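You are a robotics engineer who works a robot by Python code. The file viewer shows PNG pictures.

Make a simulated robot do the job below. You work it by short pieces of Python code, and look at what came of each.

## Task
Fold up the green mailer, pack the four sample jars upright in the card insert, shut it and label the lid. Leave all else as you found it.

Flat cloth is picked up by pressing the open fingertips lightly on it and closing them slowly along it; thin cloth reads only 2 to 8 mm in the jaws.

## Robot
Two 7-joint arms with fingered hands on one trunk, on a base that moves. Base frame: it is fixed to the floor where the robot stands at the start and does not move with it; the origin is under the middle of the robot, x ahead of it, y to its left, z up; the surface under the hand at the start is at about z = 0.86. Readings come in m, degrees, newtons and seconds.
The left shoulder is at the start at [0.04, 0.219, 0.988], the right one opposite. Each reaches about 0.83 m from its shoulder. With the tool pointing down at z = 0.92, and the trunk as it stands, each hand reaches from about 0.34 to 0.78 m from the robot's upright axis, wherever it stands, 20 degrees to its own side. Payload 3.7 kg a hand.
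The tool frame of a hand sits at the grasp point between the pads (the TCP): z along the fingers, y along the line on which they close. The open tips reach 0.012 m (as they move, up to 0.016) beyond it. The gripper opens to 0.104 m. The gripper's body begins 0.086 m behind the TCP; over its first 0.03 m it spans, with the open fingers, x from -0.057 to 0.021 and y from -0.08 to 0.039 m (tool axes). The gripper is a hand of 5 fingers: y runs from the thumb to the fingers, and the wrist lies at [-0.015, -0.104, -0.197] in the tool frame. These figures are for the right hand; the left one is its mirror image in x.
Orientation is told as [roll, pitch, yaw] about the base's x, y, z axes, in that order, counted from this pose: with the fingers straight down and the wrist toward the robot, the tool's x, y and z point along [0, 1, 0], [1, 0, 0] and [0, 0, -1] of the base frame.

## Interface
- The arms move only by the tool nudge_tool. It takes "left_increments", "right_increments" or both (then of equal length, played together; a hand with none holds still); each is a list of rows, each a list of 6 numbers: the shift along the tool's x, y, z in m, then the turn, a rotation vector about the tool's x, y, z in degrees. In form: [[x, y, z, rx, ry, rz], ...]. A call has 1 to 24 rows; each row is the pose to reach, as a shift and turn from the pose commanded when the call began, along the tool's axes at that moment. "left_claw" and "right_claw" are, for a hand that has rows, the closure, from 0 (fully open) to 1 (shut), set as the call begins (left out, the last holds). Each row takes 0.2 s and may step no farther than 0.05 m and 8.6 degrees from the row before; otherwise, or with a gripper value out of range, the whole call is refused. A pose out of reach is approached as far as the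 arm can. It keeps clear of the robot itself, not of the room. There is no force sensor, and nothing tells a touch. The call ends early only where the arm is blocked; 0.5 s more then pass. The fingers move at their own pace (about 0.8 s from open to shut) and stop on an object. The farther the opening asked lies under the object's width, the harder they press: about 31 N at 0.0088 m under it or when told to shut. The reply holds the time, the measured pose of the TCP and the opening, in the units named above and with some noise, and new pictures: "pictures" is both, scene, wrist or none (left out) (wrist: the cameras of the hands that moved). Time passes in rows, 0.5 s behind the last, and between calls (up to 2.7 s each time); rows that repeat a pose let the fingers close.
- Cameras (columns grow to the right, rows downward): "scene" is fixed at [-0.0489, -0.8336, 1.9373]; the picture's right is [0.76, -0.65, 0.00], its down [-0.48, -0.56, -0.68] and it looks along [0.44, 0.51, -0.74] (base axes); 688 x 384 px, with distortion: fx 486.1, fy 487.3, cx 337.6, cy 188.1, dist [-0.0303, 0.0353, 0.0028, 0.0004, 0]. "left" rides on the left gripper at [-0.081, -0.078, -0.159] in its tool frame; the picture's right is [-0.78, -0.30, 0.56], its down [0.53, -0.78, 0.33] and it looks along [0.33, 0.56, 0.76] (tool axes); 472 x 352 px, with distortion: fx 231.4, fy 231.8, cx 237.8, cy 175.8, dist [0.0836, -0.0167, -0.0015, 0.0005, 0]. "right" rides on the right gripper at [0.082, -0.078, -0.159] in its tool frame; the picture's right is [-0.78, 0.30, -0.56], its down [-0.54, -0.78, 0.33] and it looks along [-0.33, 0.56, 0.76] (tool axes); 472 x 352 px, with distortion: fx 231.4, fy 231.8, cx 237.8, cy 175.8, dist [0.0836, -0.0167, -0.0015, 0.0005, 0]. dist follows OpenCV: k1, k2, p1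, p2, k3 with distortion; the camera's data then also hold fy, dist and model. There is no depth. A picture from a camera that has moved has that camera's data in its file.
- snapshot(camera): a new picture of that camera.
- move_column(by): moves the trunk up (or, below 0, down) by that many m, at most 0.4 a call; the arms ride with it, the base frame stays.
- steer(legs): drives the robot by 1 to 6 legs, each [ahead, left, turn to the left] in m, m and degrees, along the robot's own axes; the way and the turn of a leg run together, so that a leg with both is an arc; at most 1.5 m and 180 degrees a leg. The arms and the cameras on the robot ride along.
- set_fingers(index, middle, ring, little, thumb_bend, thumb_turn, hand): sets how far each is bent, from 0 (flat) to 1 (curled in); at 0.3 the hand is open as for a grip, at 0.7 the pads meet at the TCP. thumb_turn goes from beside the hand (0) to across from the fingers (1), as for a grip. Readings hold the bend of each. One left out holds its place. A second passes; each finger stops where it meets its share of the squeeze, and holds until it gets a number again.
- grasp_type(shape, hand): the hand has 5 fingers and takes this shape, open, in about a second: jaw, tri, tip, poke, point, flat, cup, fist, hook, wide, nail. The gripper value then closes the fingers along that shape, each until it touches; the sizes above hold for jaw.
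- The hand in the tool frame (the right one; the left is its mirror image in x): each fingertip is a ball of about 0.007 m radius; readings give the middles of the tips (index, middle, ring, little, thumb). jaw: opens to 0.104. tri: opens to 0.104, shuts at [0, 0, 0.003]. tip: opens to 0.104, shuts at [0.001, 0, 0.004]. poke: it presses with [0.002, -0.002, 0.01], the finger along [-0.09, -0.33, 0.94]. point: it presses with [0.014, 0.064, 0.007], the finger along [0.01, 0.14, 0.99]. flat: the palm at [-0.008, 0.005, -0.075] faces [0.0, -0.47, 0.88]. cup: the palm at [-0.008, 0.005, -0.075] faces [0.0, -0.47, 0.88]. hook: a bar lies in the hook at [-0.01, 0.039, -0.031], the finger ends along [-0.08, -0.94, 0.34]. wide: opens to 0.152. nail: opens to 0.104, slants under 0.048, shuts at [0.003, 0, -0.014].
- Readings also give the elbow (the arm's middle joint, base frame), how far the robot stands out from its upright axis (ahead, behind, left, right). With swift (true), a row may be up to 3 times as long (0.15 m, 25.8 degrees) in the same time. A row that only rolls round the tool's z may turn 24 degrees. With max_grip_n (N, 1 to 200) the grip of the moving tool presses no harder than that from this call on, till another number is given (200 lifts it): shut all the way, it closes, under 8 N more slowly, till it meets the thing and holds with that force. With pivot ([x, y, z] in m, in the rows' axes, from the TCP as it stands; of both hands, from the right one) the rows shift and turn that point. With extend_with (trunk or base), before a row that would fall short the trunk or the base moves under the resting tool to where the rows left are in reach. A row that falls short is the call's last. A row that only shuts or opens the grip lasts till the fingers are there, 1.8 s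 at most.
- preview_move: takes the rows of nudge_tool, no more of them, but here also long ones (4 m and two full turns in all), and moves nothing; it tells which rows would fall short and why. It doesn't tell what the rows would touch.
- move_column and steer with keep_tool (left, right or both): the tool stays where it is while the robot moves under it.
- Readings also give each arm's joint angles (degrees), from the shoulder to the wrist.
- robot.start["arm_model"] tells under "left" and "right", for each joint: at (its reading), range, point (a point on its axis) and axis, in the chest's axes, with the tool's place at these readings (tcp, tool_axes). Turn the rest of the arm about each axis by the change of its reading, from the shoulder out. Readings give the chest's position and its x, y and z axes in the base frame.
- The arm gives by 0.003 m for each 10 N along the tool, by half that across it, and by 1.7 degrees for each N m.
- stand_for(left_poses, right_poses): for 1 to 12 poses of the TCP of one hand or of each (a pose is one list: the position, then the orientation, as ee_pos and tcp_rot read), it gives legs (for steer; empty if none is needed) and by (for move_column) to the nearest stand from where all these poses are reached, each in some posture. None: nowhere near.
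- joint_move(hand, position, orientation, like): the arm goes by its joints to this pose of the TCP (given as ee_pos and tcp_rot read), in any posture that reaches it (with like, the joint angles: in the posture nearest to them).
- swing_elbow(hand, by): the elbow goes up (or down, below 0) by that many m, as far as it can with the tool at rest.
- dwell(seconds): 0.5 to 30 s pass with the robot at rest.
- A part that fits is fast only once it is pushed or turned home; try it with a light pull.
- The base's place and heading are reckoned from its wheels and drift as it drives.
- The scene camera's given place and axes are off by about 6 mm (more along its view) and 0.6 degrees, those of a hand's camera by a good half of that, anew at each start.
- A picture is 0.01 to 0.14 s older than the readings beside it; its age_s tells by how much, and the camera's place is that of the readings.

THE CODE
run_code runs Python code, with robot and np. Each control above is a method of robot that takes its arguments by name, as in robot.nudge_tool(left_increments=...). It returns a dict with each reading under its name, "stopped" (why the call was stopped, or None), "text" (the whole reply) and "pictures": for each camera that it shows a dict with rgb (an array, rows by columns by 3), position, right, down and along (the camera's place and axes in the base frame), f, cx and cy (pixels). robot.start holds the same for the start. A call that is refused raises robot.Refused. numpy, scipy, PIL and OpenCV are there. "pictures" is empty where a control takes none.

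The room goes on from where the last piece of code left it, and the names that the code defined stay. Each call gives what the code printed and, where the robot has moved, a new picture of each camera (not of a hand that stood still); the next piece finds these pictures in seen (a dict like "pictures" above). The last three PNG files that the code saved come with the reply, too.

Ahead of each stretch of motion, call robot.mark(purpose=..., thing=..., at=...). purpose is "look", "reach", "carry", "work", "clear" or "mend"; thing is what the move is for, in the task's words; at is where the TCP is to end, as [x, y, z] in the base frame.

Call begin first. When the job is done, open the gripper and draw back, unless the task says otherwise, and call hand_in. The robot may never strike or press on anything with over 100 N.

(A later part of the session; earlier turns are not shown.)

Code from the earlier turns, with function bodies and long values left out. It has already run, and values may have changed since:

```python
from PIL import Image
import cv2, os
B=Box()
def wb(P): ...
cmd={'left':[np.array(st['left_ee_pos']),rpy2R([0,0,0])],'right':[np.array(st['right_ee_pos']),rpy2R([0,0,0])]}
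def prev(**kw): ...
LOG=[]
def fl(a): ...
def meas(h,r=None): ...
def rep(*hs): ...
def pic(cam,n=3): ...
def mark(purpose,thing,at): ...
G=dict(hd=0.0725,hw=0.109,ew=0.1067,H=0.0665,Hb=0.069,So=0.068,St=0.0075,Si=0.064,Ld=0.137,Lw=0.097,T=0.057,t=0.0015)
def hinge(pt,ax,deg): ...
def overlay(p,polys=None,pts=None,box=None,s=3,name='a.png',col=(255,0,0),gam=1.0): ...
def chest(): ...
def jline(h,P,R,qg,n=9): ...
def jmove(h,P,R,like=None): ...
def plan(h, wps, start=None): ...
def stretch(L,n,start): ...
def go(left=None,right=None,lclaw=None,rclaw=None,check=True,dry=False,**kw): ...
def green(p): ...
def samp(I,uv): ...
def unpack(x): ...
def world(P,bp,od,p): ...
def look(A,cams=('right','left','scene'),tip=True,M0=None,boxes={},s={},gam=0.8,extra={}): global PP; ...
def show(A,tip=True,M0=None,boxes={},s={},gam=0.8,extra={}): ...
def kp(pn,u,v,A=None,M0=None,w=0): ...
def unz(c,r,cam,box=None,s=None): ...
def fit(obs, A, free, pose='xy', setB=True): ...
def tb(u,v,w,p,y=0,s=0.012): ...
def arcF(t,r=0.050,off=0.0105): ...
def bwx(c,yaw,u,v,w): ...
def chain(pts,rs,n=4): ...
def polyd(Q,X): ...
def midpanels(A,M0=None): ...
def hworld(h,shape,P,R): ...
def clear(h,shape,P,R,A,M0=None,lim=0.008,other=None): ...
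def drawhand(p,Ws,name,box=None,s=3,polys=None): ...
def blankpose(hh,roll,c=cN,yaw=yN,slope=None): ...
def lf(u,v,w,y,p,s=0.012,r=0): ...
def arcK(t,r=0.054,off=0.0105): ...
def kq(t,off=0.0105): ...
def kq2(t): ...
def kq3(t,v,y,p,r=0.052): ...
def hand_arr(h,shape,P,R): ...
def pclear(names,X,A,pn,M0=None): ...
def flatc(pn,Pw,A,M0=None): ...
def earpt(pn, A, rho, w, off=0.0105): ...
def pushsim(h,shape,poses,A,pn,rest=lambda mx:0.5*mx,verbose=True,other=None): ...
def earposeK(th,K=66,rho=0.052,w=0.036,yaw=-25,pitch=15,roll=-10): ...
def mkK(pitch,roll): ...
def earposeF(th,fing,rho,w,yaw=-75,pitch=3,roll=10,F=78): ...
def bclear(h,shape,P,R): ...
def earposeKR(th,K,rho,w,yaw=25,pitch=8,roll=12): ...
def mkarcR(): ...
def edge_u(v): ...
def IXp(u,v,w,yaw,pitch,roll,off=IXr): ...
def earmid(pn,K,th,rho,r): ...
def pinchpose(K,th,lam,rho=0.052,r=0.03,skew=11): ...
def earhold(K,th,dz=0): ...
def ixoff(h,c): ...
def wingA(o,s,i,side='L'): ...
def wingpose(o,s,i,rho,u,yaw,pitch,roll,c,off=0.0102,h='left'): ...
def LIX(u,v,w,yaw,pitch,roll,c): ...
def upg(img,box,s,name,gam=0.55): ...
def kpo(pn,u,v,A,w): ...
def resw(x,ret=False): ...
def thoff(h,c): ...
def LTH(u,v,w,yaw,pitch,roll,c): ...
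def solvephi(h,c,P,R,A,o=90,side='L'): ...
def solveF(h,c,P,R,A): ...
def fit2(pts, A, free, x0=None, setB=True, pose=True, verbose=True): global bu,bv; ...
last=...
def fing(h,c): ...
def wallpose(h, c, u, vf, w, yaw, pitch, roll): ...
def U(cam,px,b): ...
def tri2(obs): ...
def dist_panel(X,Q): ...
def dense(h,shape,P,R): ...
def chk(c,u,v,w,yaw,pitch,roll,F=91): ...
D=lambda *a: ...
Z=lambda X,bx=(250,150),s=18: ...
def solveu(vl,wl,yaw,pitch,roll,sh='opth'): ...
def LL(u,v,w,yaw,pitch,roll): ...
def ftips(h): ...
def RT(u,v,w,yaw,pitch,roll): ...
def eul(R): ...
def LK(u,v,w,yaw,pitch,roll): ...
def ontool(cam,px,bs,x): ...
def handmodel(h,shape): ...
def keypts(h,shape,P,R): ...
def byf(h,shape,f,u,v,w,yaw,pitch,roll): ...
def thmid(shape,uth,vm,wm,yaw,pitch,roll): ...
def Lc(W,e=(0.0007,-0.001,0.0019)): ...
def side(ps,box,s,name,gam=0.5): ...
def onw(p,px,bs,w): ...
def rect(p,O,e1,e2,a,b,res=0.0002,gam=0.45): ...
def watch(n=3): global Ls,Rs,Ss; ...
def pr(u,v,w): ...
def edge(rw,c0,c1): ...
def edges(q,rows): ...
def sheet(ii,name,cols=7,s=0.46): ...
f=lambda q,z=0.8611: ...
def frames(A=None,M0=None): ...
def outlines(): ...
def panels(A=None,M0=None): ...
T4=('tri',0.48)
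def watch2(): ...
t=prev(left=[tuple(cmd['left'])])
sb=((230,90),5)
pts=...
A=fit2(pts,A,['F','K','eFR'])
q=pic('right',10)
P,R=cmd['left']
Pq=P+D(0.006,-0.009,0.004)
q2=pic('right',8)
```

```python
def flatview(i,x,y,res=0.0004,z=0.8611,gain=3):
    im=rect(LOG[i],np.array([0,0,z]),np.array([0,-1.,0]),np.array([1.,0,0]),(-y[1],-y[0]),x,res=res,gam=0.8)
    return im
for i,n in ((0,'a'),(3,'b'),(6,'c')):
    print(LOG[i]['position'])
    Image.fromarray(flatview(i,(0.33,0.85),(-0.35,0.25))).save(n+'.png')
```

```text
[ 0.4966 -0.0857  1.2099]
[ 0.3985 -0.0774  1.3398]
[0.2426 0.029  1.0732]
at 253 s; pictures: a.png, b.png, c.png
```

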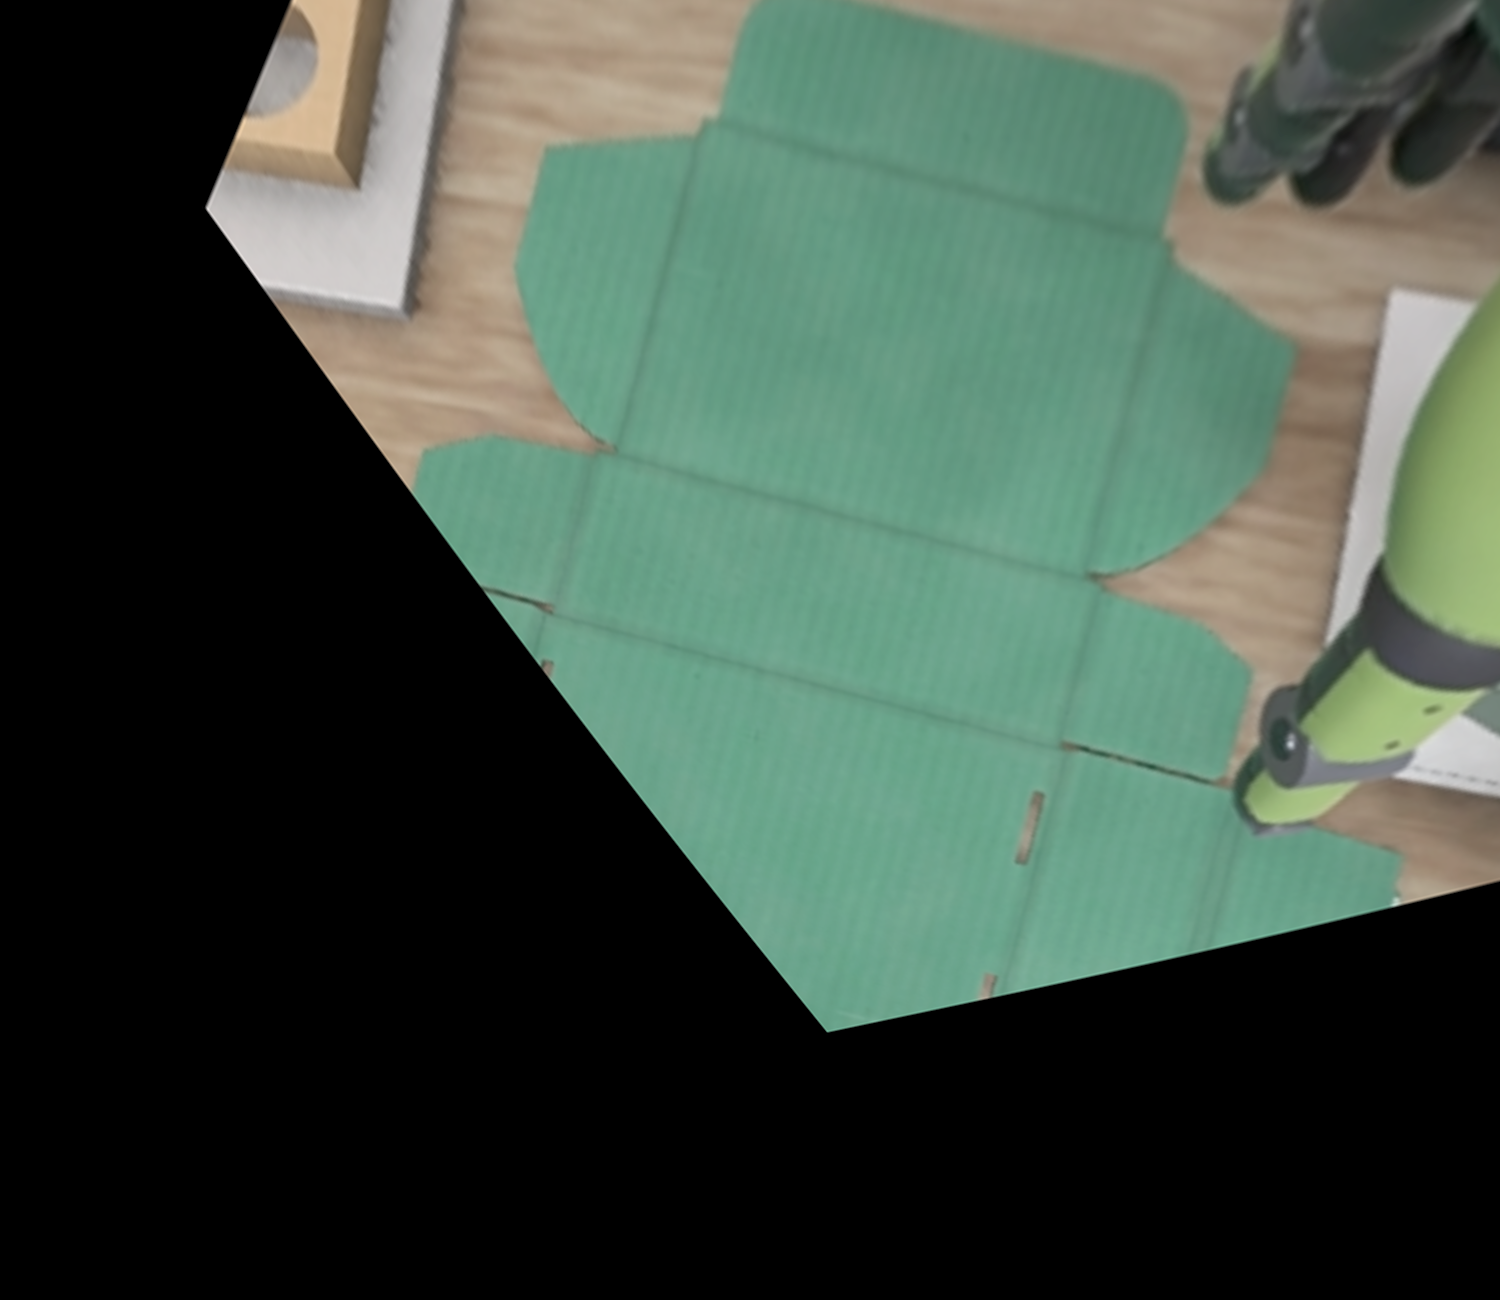

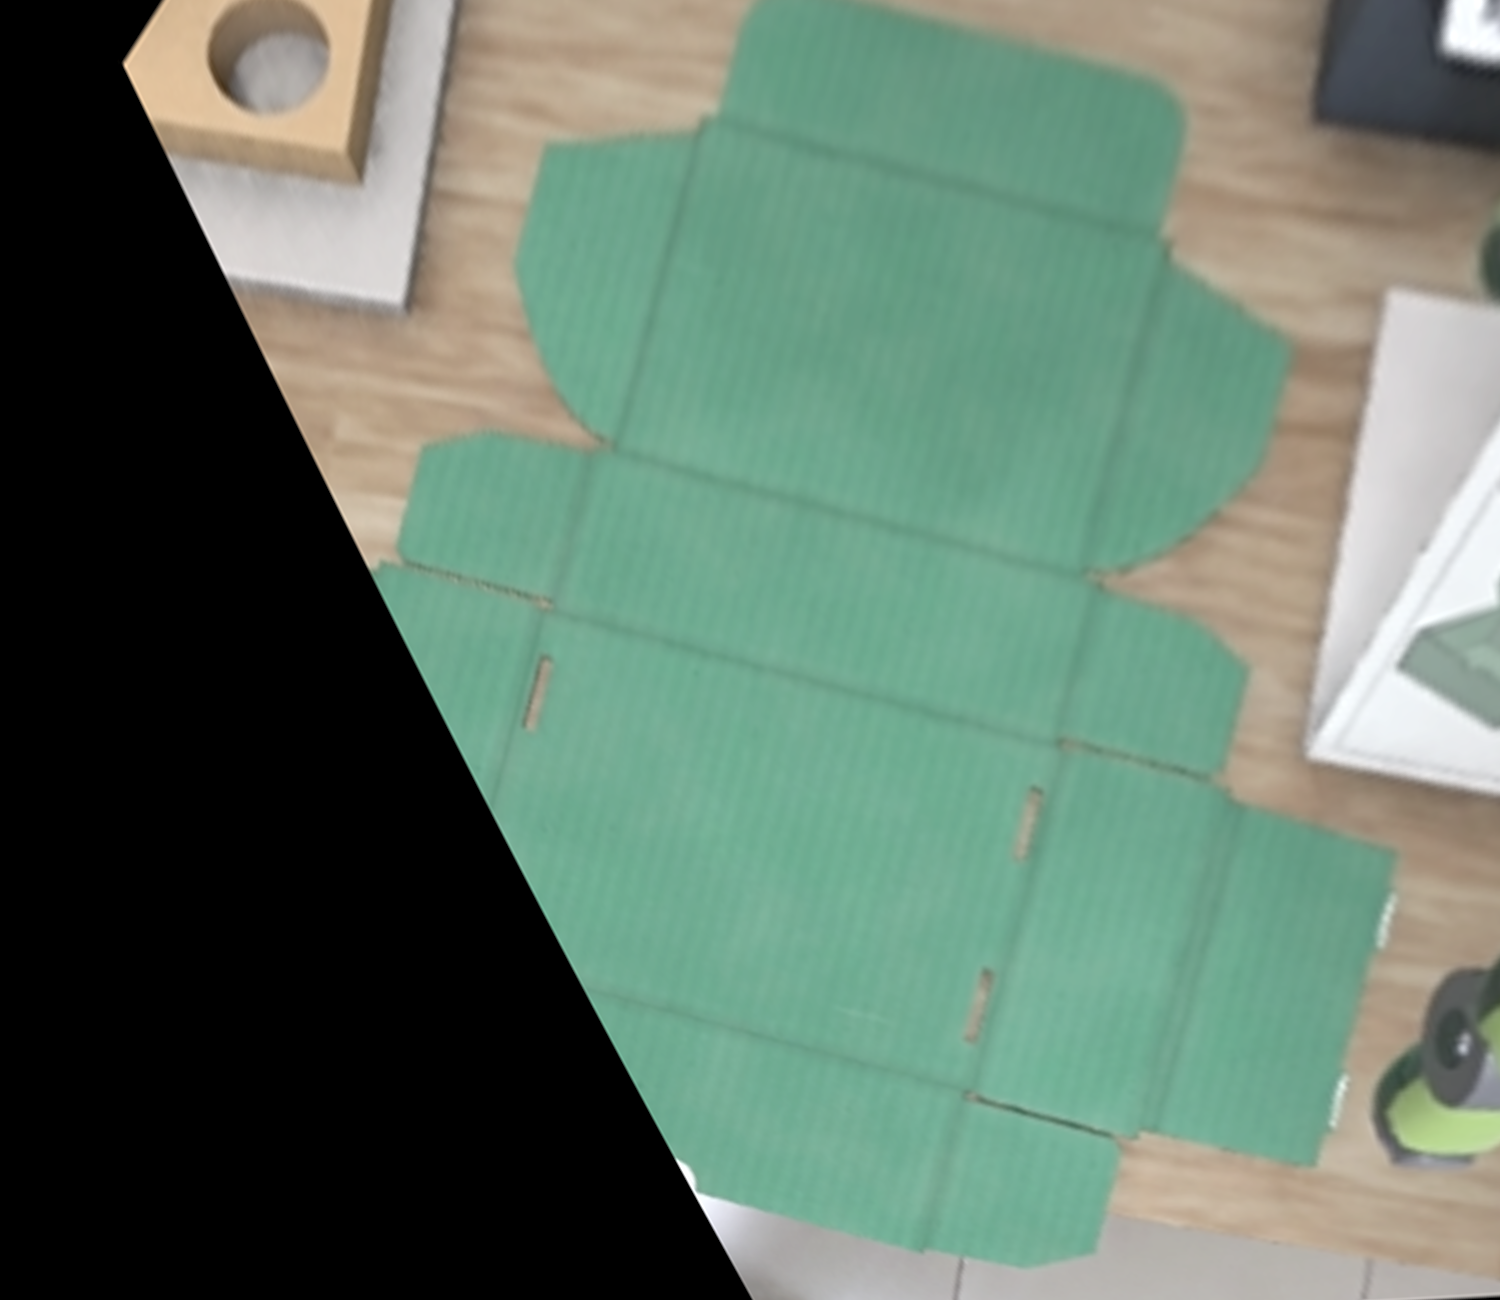

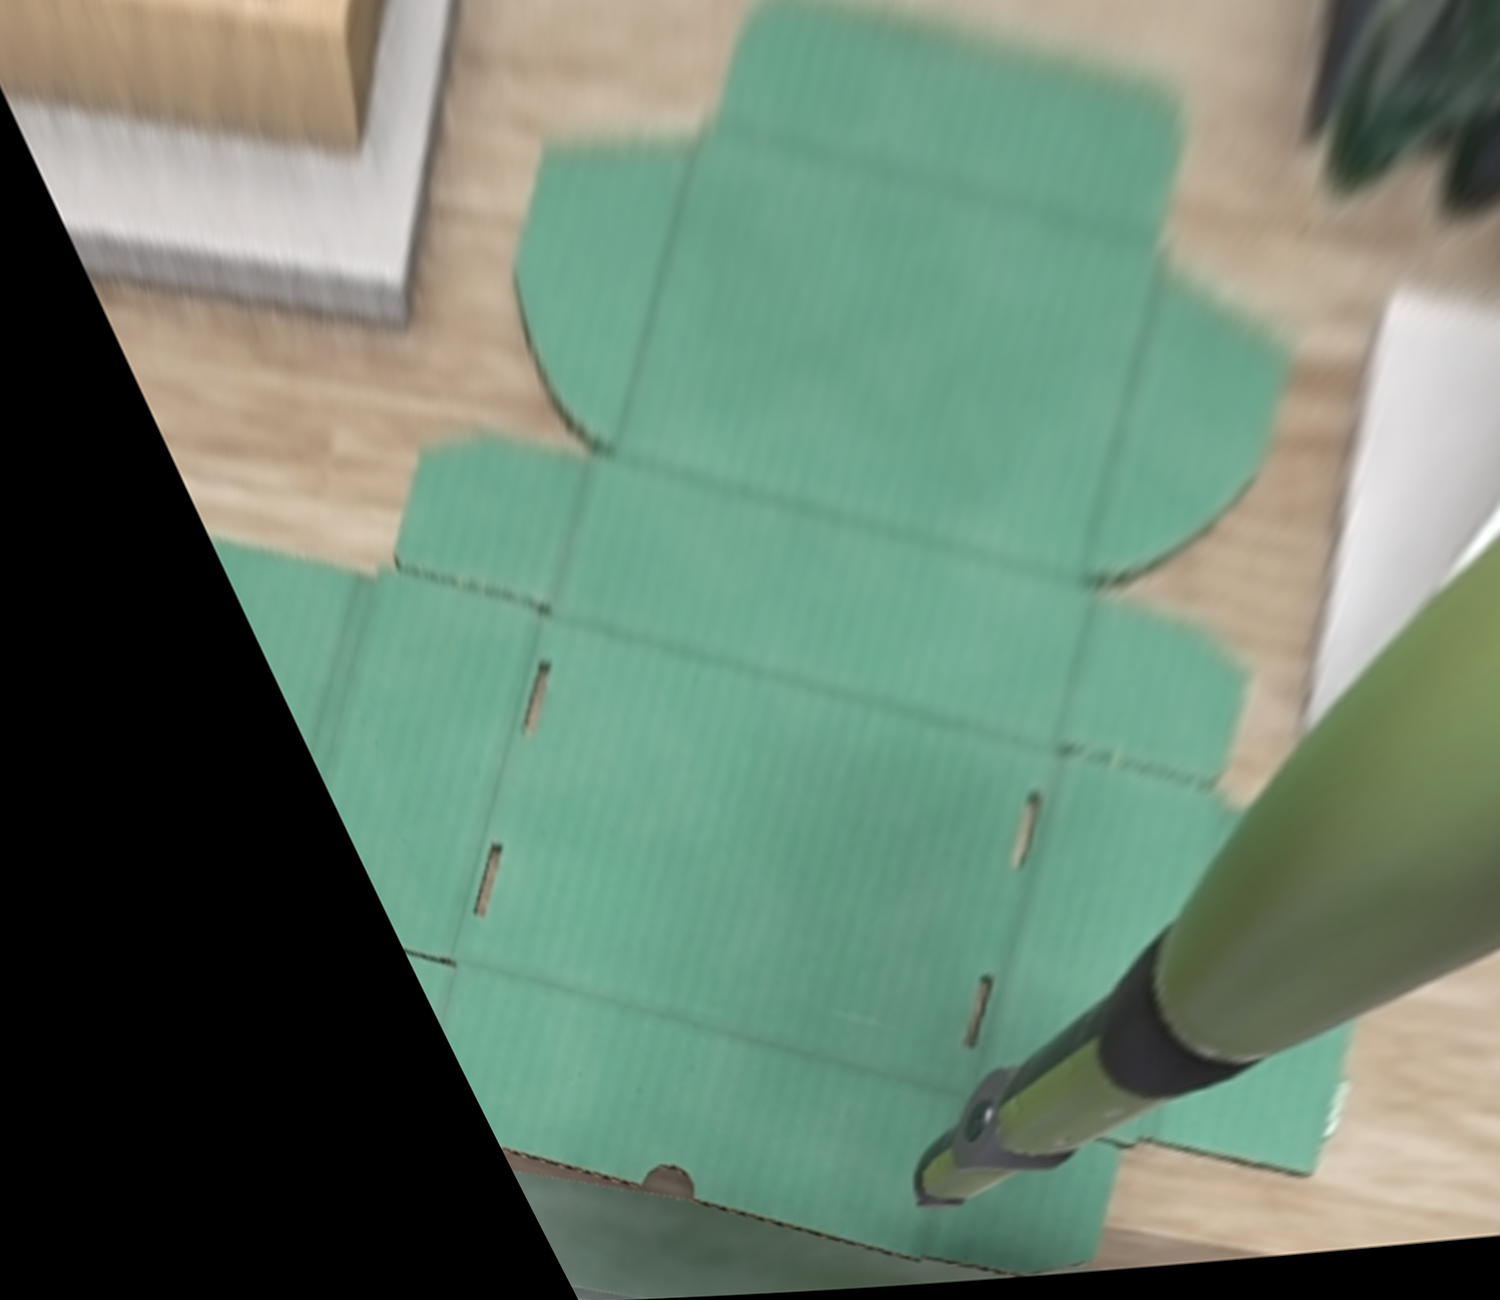

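```python
def w_of(px,py): return np.array([0.85-py*0.0004,0.25-px*0.0004,0.8611])
a,b=w_of(553,608),w_of(1060,742); ev_=(a-b)/np.linalg.norm(a-b); eu_=np.cross(ev_,[0,0,1]); Ob=(a+b)/2-eu_*0.0715
print(np.degrees(np.arctan2(eu_[1],eu_[0])),Ob)
def fv(i,ur,vr,res,gain=2.5):
    im=rect(LOG[i],Ob,-ev_,eu_,(-vr[1],-vr[0]),ur,res=res,gam=1.0).astype(float)
    m=cv2.GaussianBlur(im,(0,0),40); im=np.clip(140+(im-m)*gain,0,255).astype(np.uint8).copy()
    for u in np.arange(np.ceil(ur[0]*100)/100,ur[1],0.01): y=min(im.shape[0]-1,int((ur[1]-u)/res)); im[y,::14]=(255,0,0)
    for v in np.arange(np.ceil(vr[0]*100)/100,vr[1],0.01): x=min(im.shape[1]-1,int((vr[1]-v)/res)); im[::14,x]=(255,0,0)
    return im
Image.fromarray(np.hstack([fv(0,(0.01,0.15),(-0.19,-0.09),0.000135),fv(3,(0.01,0.15),(-0.19,-0.09),0.000135)])).save('a.png')
Image.fromarray(np.hstack([fv(3,(-0.15,-0.01),(-0.19,-0.09),0.000135),fv(6,(-0.15,-0.01),(-0.19,-0.09),0.000135)])).save('b.png')
upg(LOG[263]['rgb'],(20,110,290,290),5,'c.png',0.8)
```

```text
-14.804734663625329 [ 0.51087364 -0.05432992  0.8611    ]
at 253 s; pictures: a.png, b.png, c.png
```

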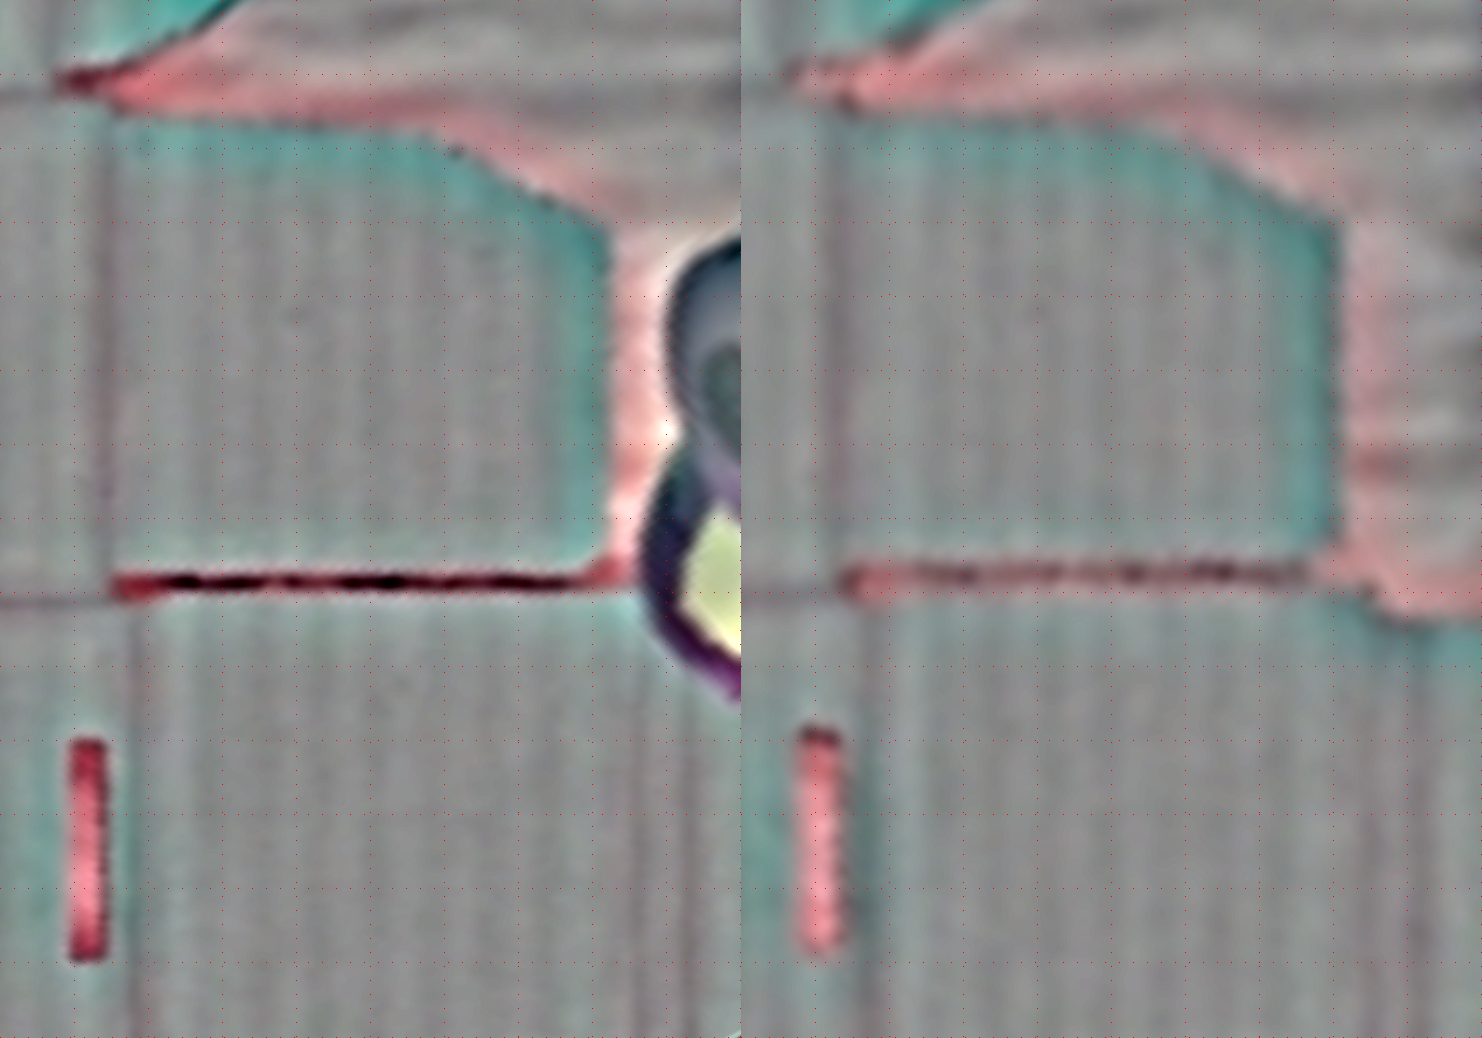

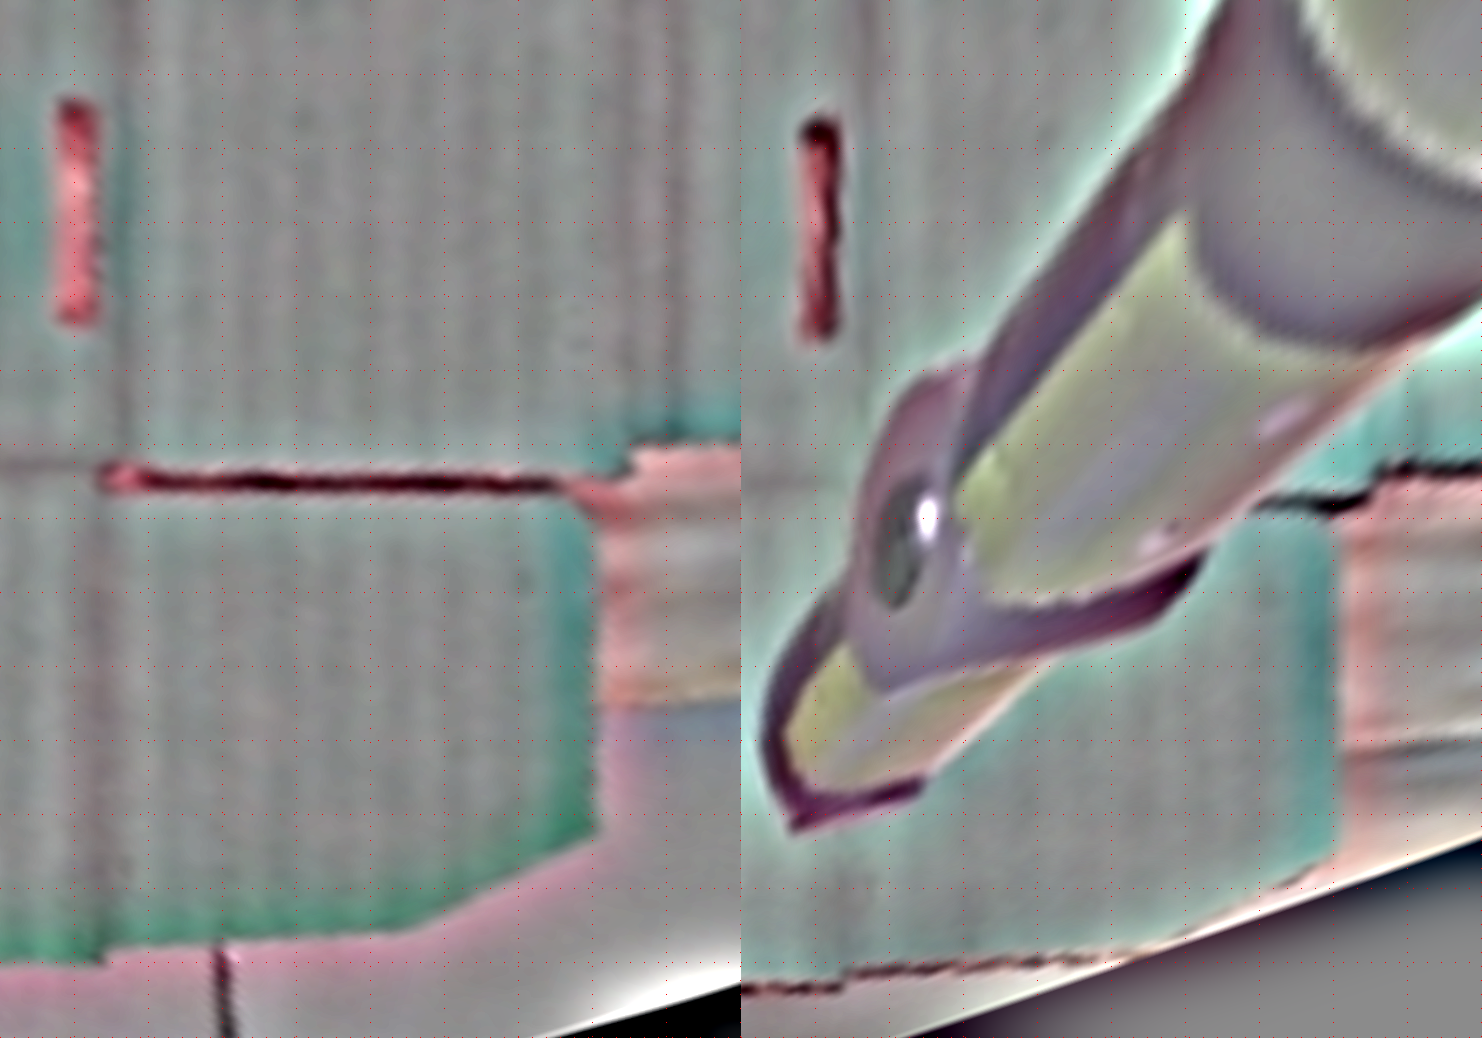

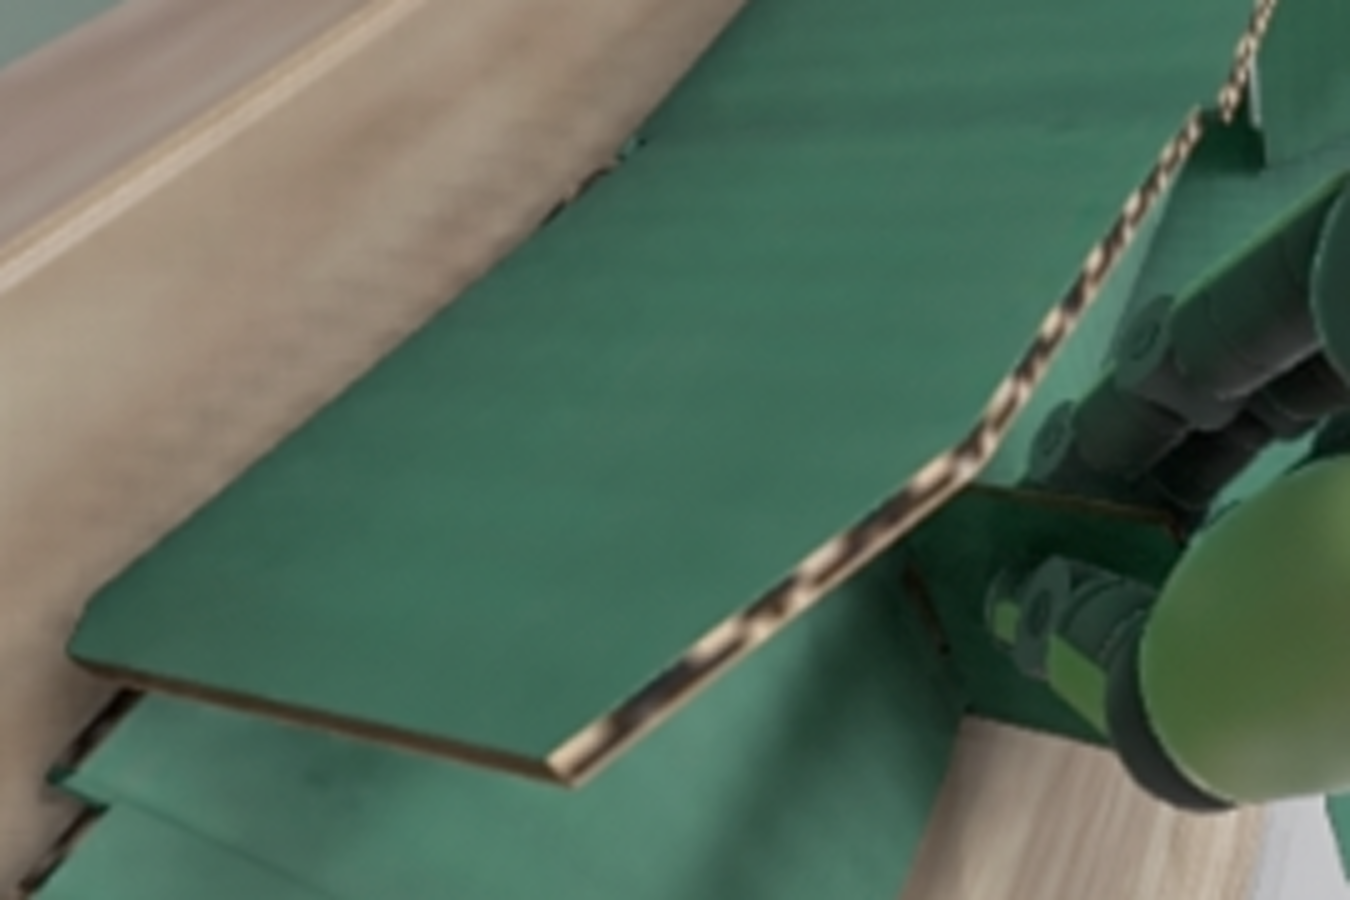

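```python
G.update(hd=0.0708,hw=0.1077,ew=0.1037,H=0.0672,Hb=0.0687,So=0.068,St=0.007,Si=0.0656)
def outlines():
    g=G;hd=g['hd'];ew=g['ew'];hw=g['hw'];u0=hd+g['Hb'];u1=u0+g['Ld'];lw=g['Lw'];o={}
    o['base']=[(-hd,-hw),(-hd,hw),(hd,hw),(hd,-hw)]
    o['F']=[(-hd,-ew),(-hd,ew),(-hd-g['H'],ew),(-hd-g['H'],-ew)]; o['K']=[(hd,-ew),(hd,ew),(u0,ew),(u0,-ew)]
    o['lid']=[(u0,-lw),(u0,lw),(u1,lw),(u1,-lw)]
    o['tuck']=[(u1,-0.093),(u1,0.093),(u1+0.042,0.091),(u1+0.053,0.085),(u1+g['T'],0.074),(u1+g['T'],-0.074),(u1+0.053,-0.085),(u1+0.042,-0.091)]
    for s,n in ((1,'L'),(-1,'R')):
        for d,k in ((-1,'eF'),(1,'eK')): o[k+n]=[(d*(hd+0.0039),s*ew),(d*(hd+0.0039),s*0.1715),(d*(hd+0.05),s*0.1715),(d*(hd+0.063),s*0.1465),(d*(hd+0.0655),s*ew)]
        v1=hw+g['So'];v2=v1+g['St'];v3=v2+g['Si']
        o['o'+n]=[(-0.0722,s*hw),(-0.0722,s*v1),(0.0722,s*v1),(0.0722,s*hw)]
        o['s'+n]=[(-0.0678,s*v1),(-0.0678,s*v2),(0.0678,s*v2),(0.0678,s*v1)]
        o['i'+n]=[(-0.0678,s*v2),(-0.0652,s*v3),(0.0652,s*v3),(0.0678,s*v2)]
        o['f'+n]=[(u0+0.002,s*lw),(u0+0.008,s*0.113),(u0+0.022,s*0.131),(u0+0.04,s*0.146),(u0+0.059,s*0.156),(0.252,s*0.156),(u1-0.006,s*lw)]
    return o
A.update(sL=68,iL=100,fL=-12)
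PP['right']=q2
show(A,boxes={'scene':(230,90,370,280)},s={'scene':5},gam=0.6)
```

```text
at 253 s; pictures: a.png, b.png, c.png
```

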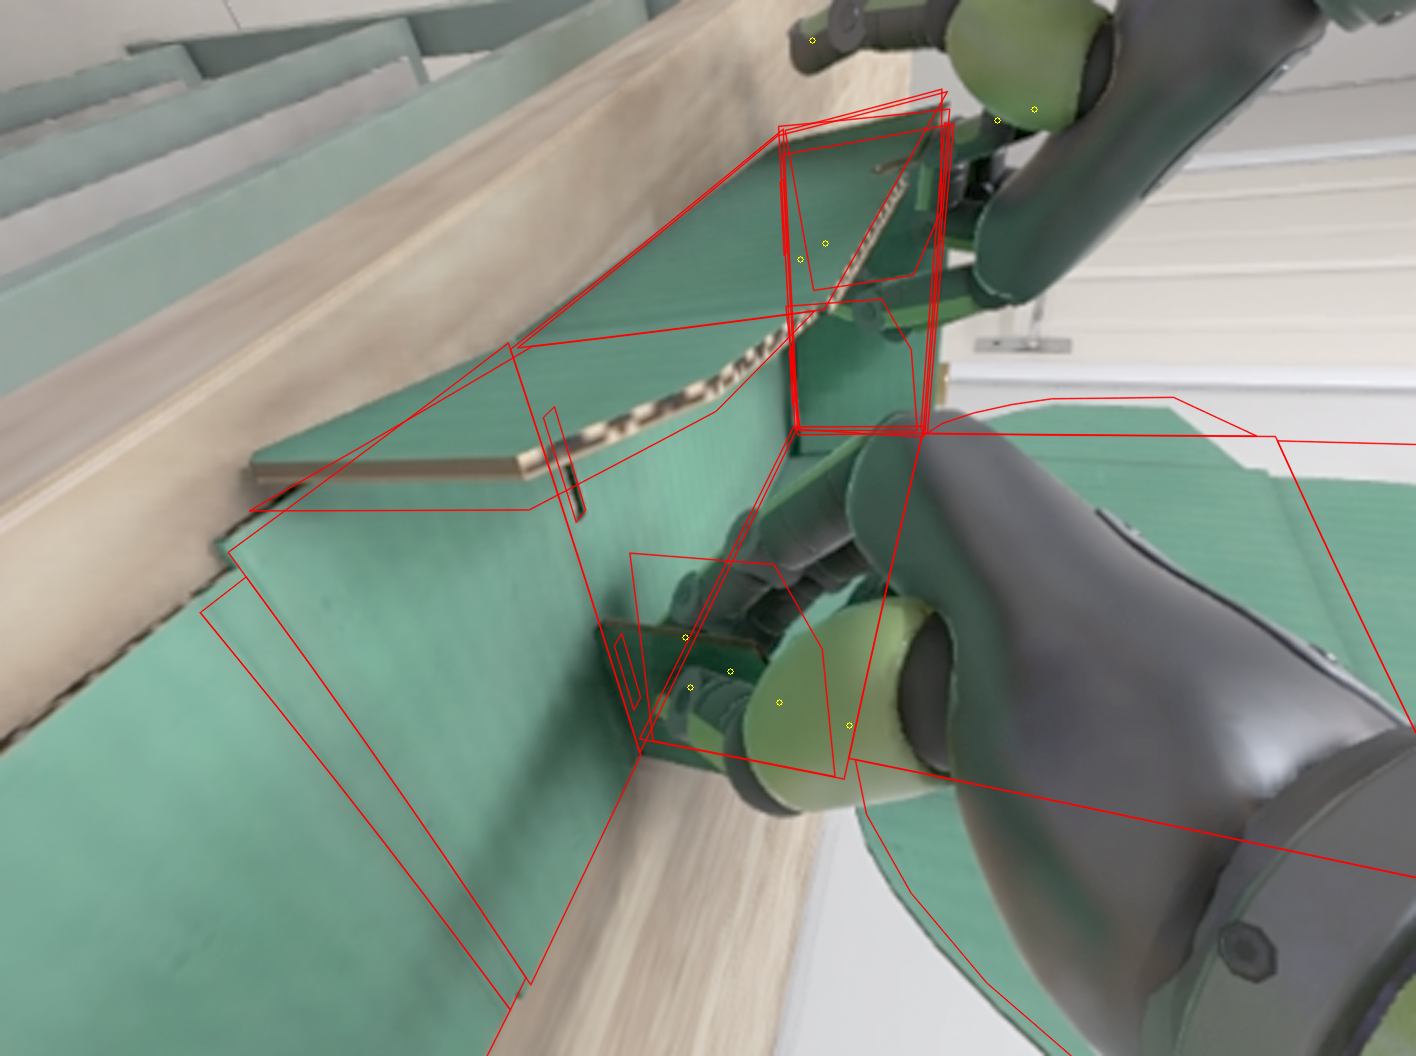

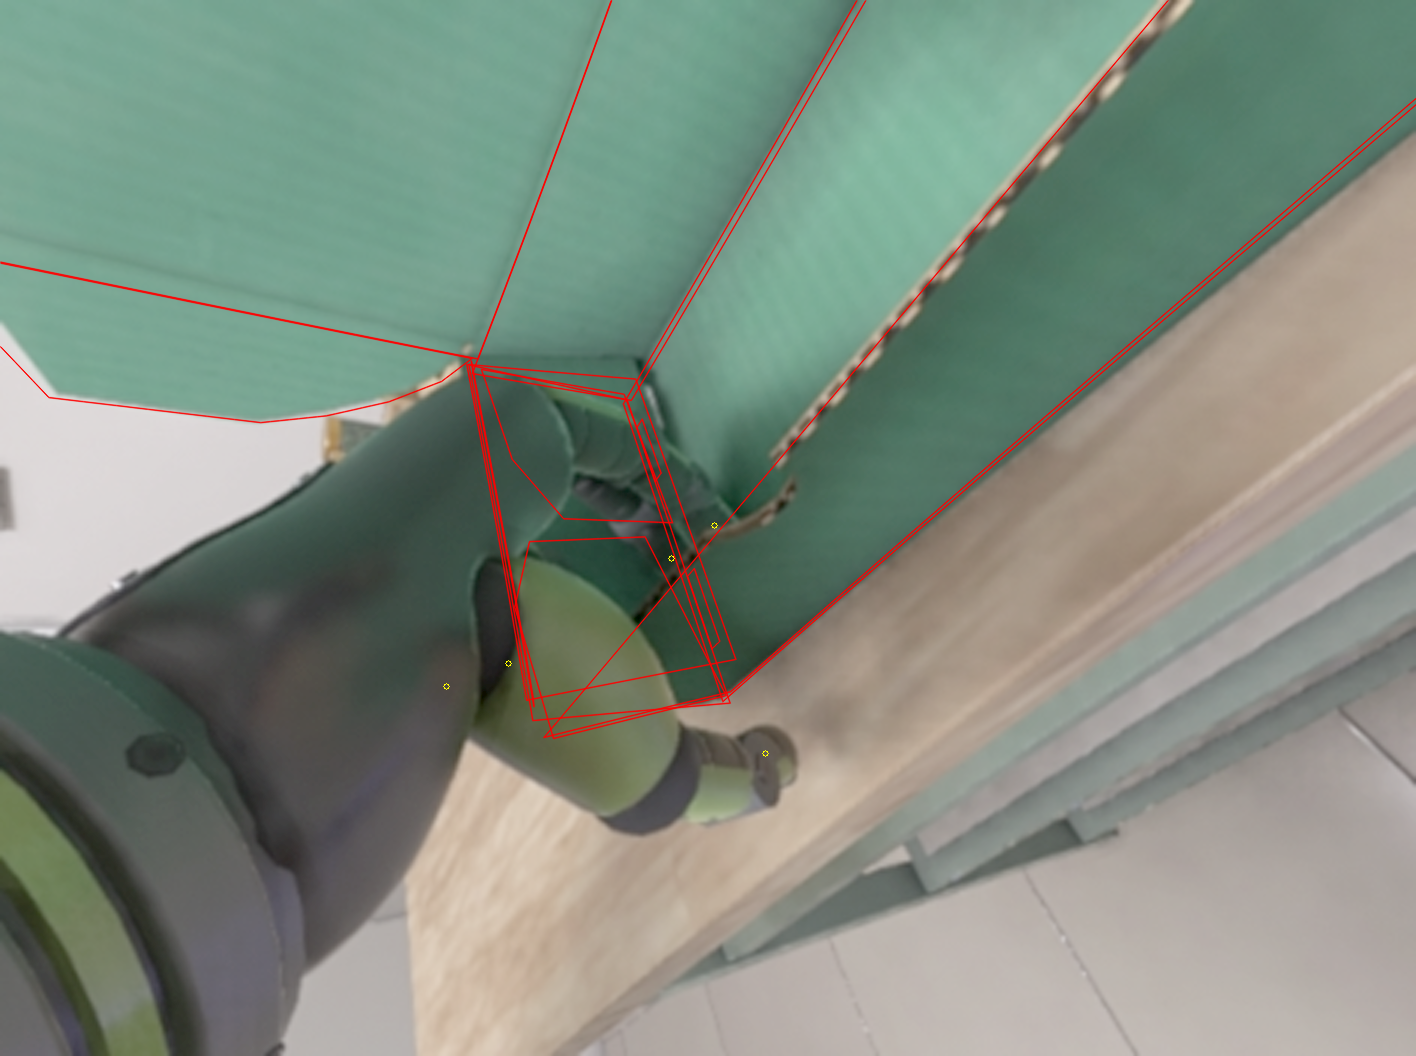

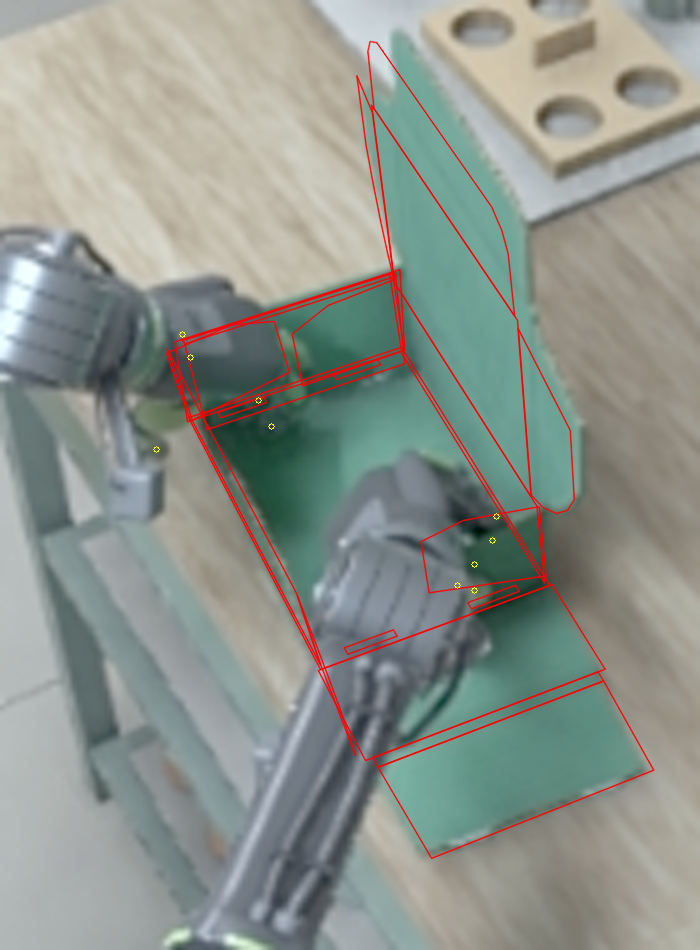

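```python
pts=[('scene','iR',0.0652,-0.2483,0,(645,772),sb),('scene','iR',-0.0652,-0.2483,0,(428,860),sb),
('right','oR',-0.0722,-0.1757,0,(216,545)),('right','oR',0.0722,-0.1757,0,(520,995)),('right','F',-0.0708,0.105,-0.003,(775,150)),('right','F',-0.138,0.105,-0.003,(946,103)),('right','base',-0.023,-0.1012,0,(581,518)),('right','lid',0.278,0.0965,0,(1268,470)),('right','eKR',0.0747,-0.1715,-0.003,(597,628)),
('left','F',-0.0708,0.105,-0.003,(715,697)),('left','F',-0.138,0.011,-0.0015,(706,540)),('left','F',-0.138,-0.011,-0.0015,(775,460)),('left','K',0.1395,0.0965,0,(472,348)),('left','iL',0.0652,0.2483,-0.003,(638,358))]
A.update(eKR=88)
A=fit2(pts,A,['F','K','iL','lid','eKR'])
show(A,boxes={'scene':(230,90,370,280)},s={'scene':5},gam=0.6)
P,R=meas('left'); print(keypts('left',T4,P,R),eul(R)); rep()
```

```text
d [ 3.4 -1.6] -1.63 {'F': np.float64(80.7), 'K': np.float64(88.8), 'iL': np.float64(99.7), 'lid': np.float64(3.4), 'eKR': np.float64(82.9)} res [1.1 0.8 5.9 1.1 2.2 2.5 0.5 1.4 0.6 5.1 4.7 3.2 6.1 0.6] B [ 0.5042 -0.033   0.8611] -16.86
{'th': [-0.1072, 0.068, 0.0225], 'ix': [-0.0389, 0.0639, 0.0171], 'mid': [-0.0395, 0.0796, 0.0237], 'rpip': [-0.0413, 0.0812, 0.0667], 'rdip': [-0.0692, 0.0794, 0.066]} [ 2.6 -1.1 22.8]
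left tcp [0.4546 0.0535 0.8857] box [-0.0725  0.0684  0.0246] err mm [ 1.7 -1.2  0.3] deg [ 0.  -0.2 -0.1] gap 0.0534 bend [0.5, 0.49, 0.95, 0.96, 0.5, 1.0] q [  67   12  -69   95   24 -108   49]
right tcp [ 0.4904 -0.1395  0.8919] box [ 0.0177 -0.1059  0.0308] err mm [-0.2 -0.6  1. ] deg [-0.1  0.2 -0.1] gap 0.0 bend [0.71, 0.71, 0.72, 0.73, 0.68, 1.0] q [ 66  45 -68  90  90 -44 -77]
at 253 s; pictures: a.png, b.png, c.png
```

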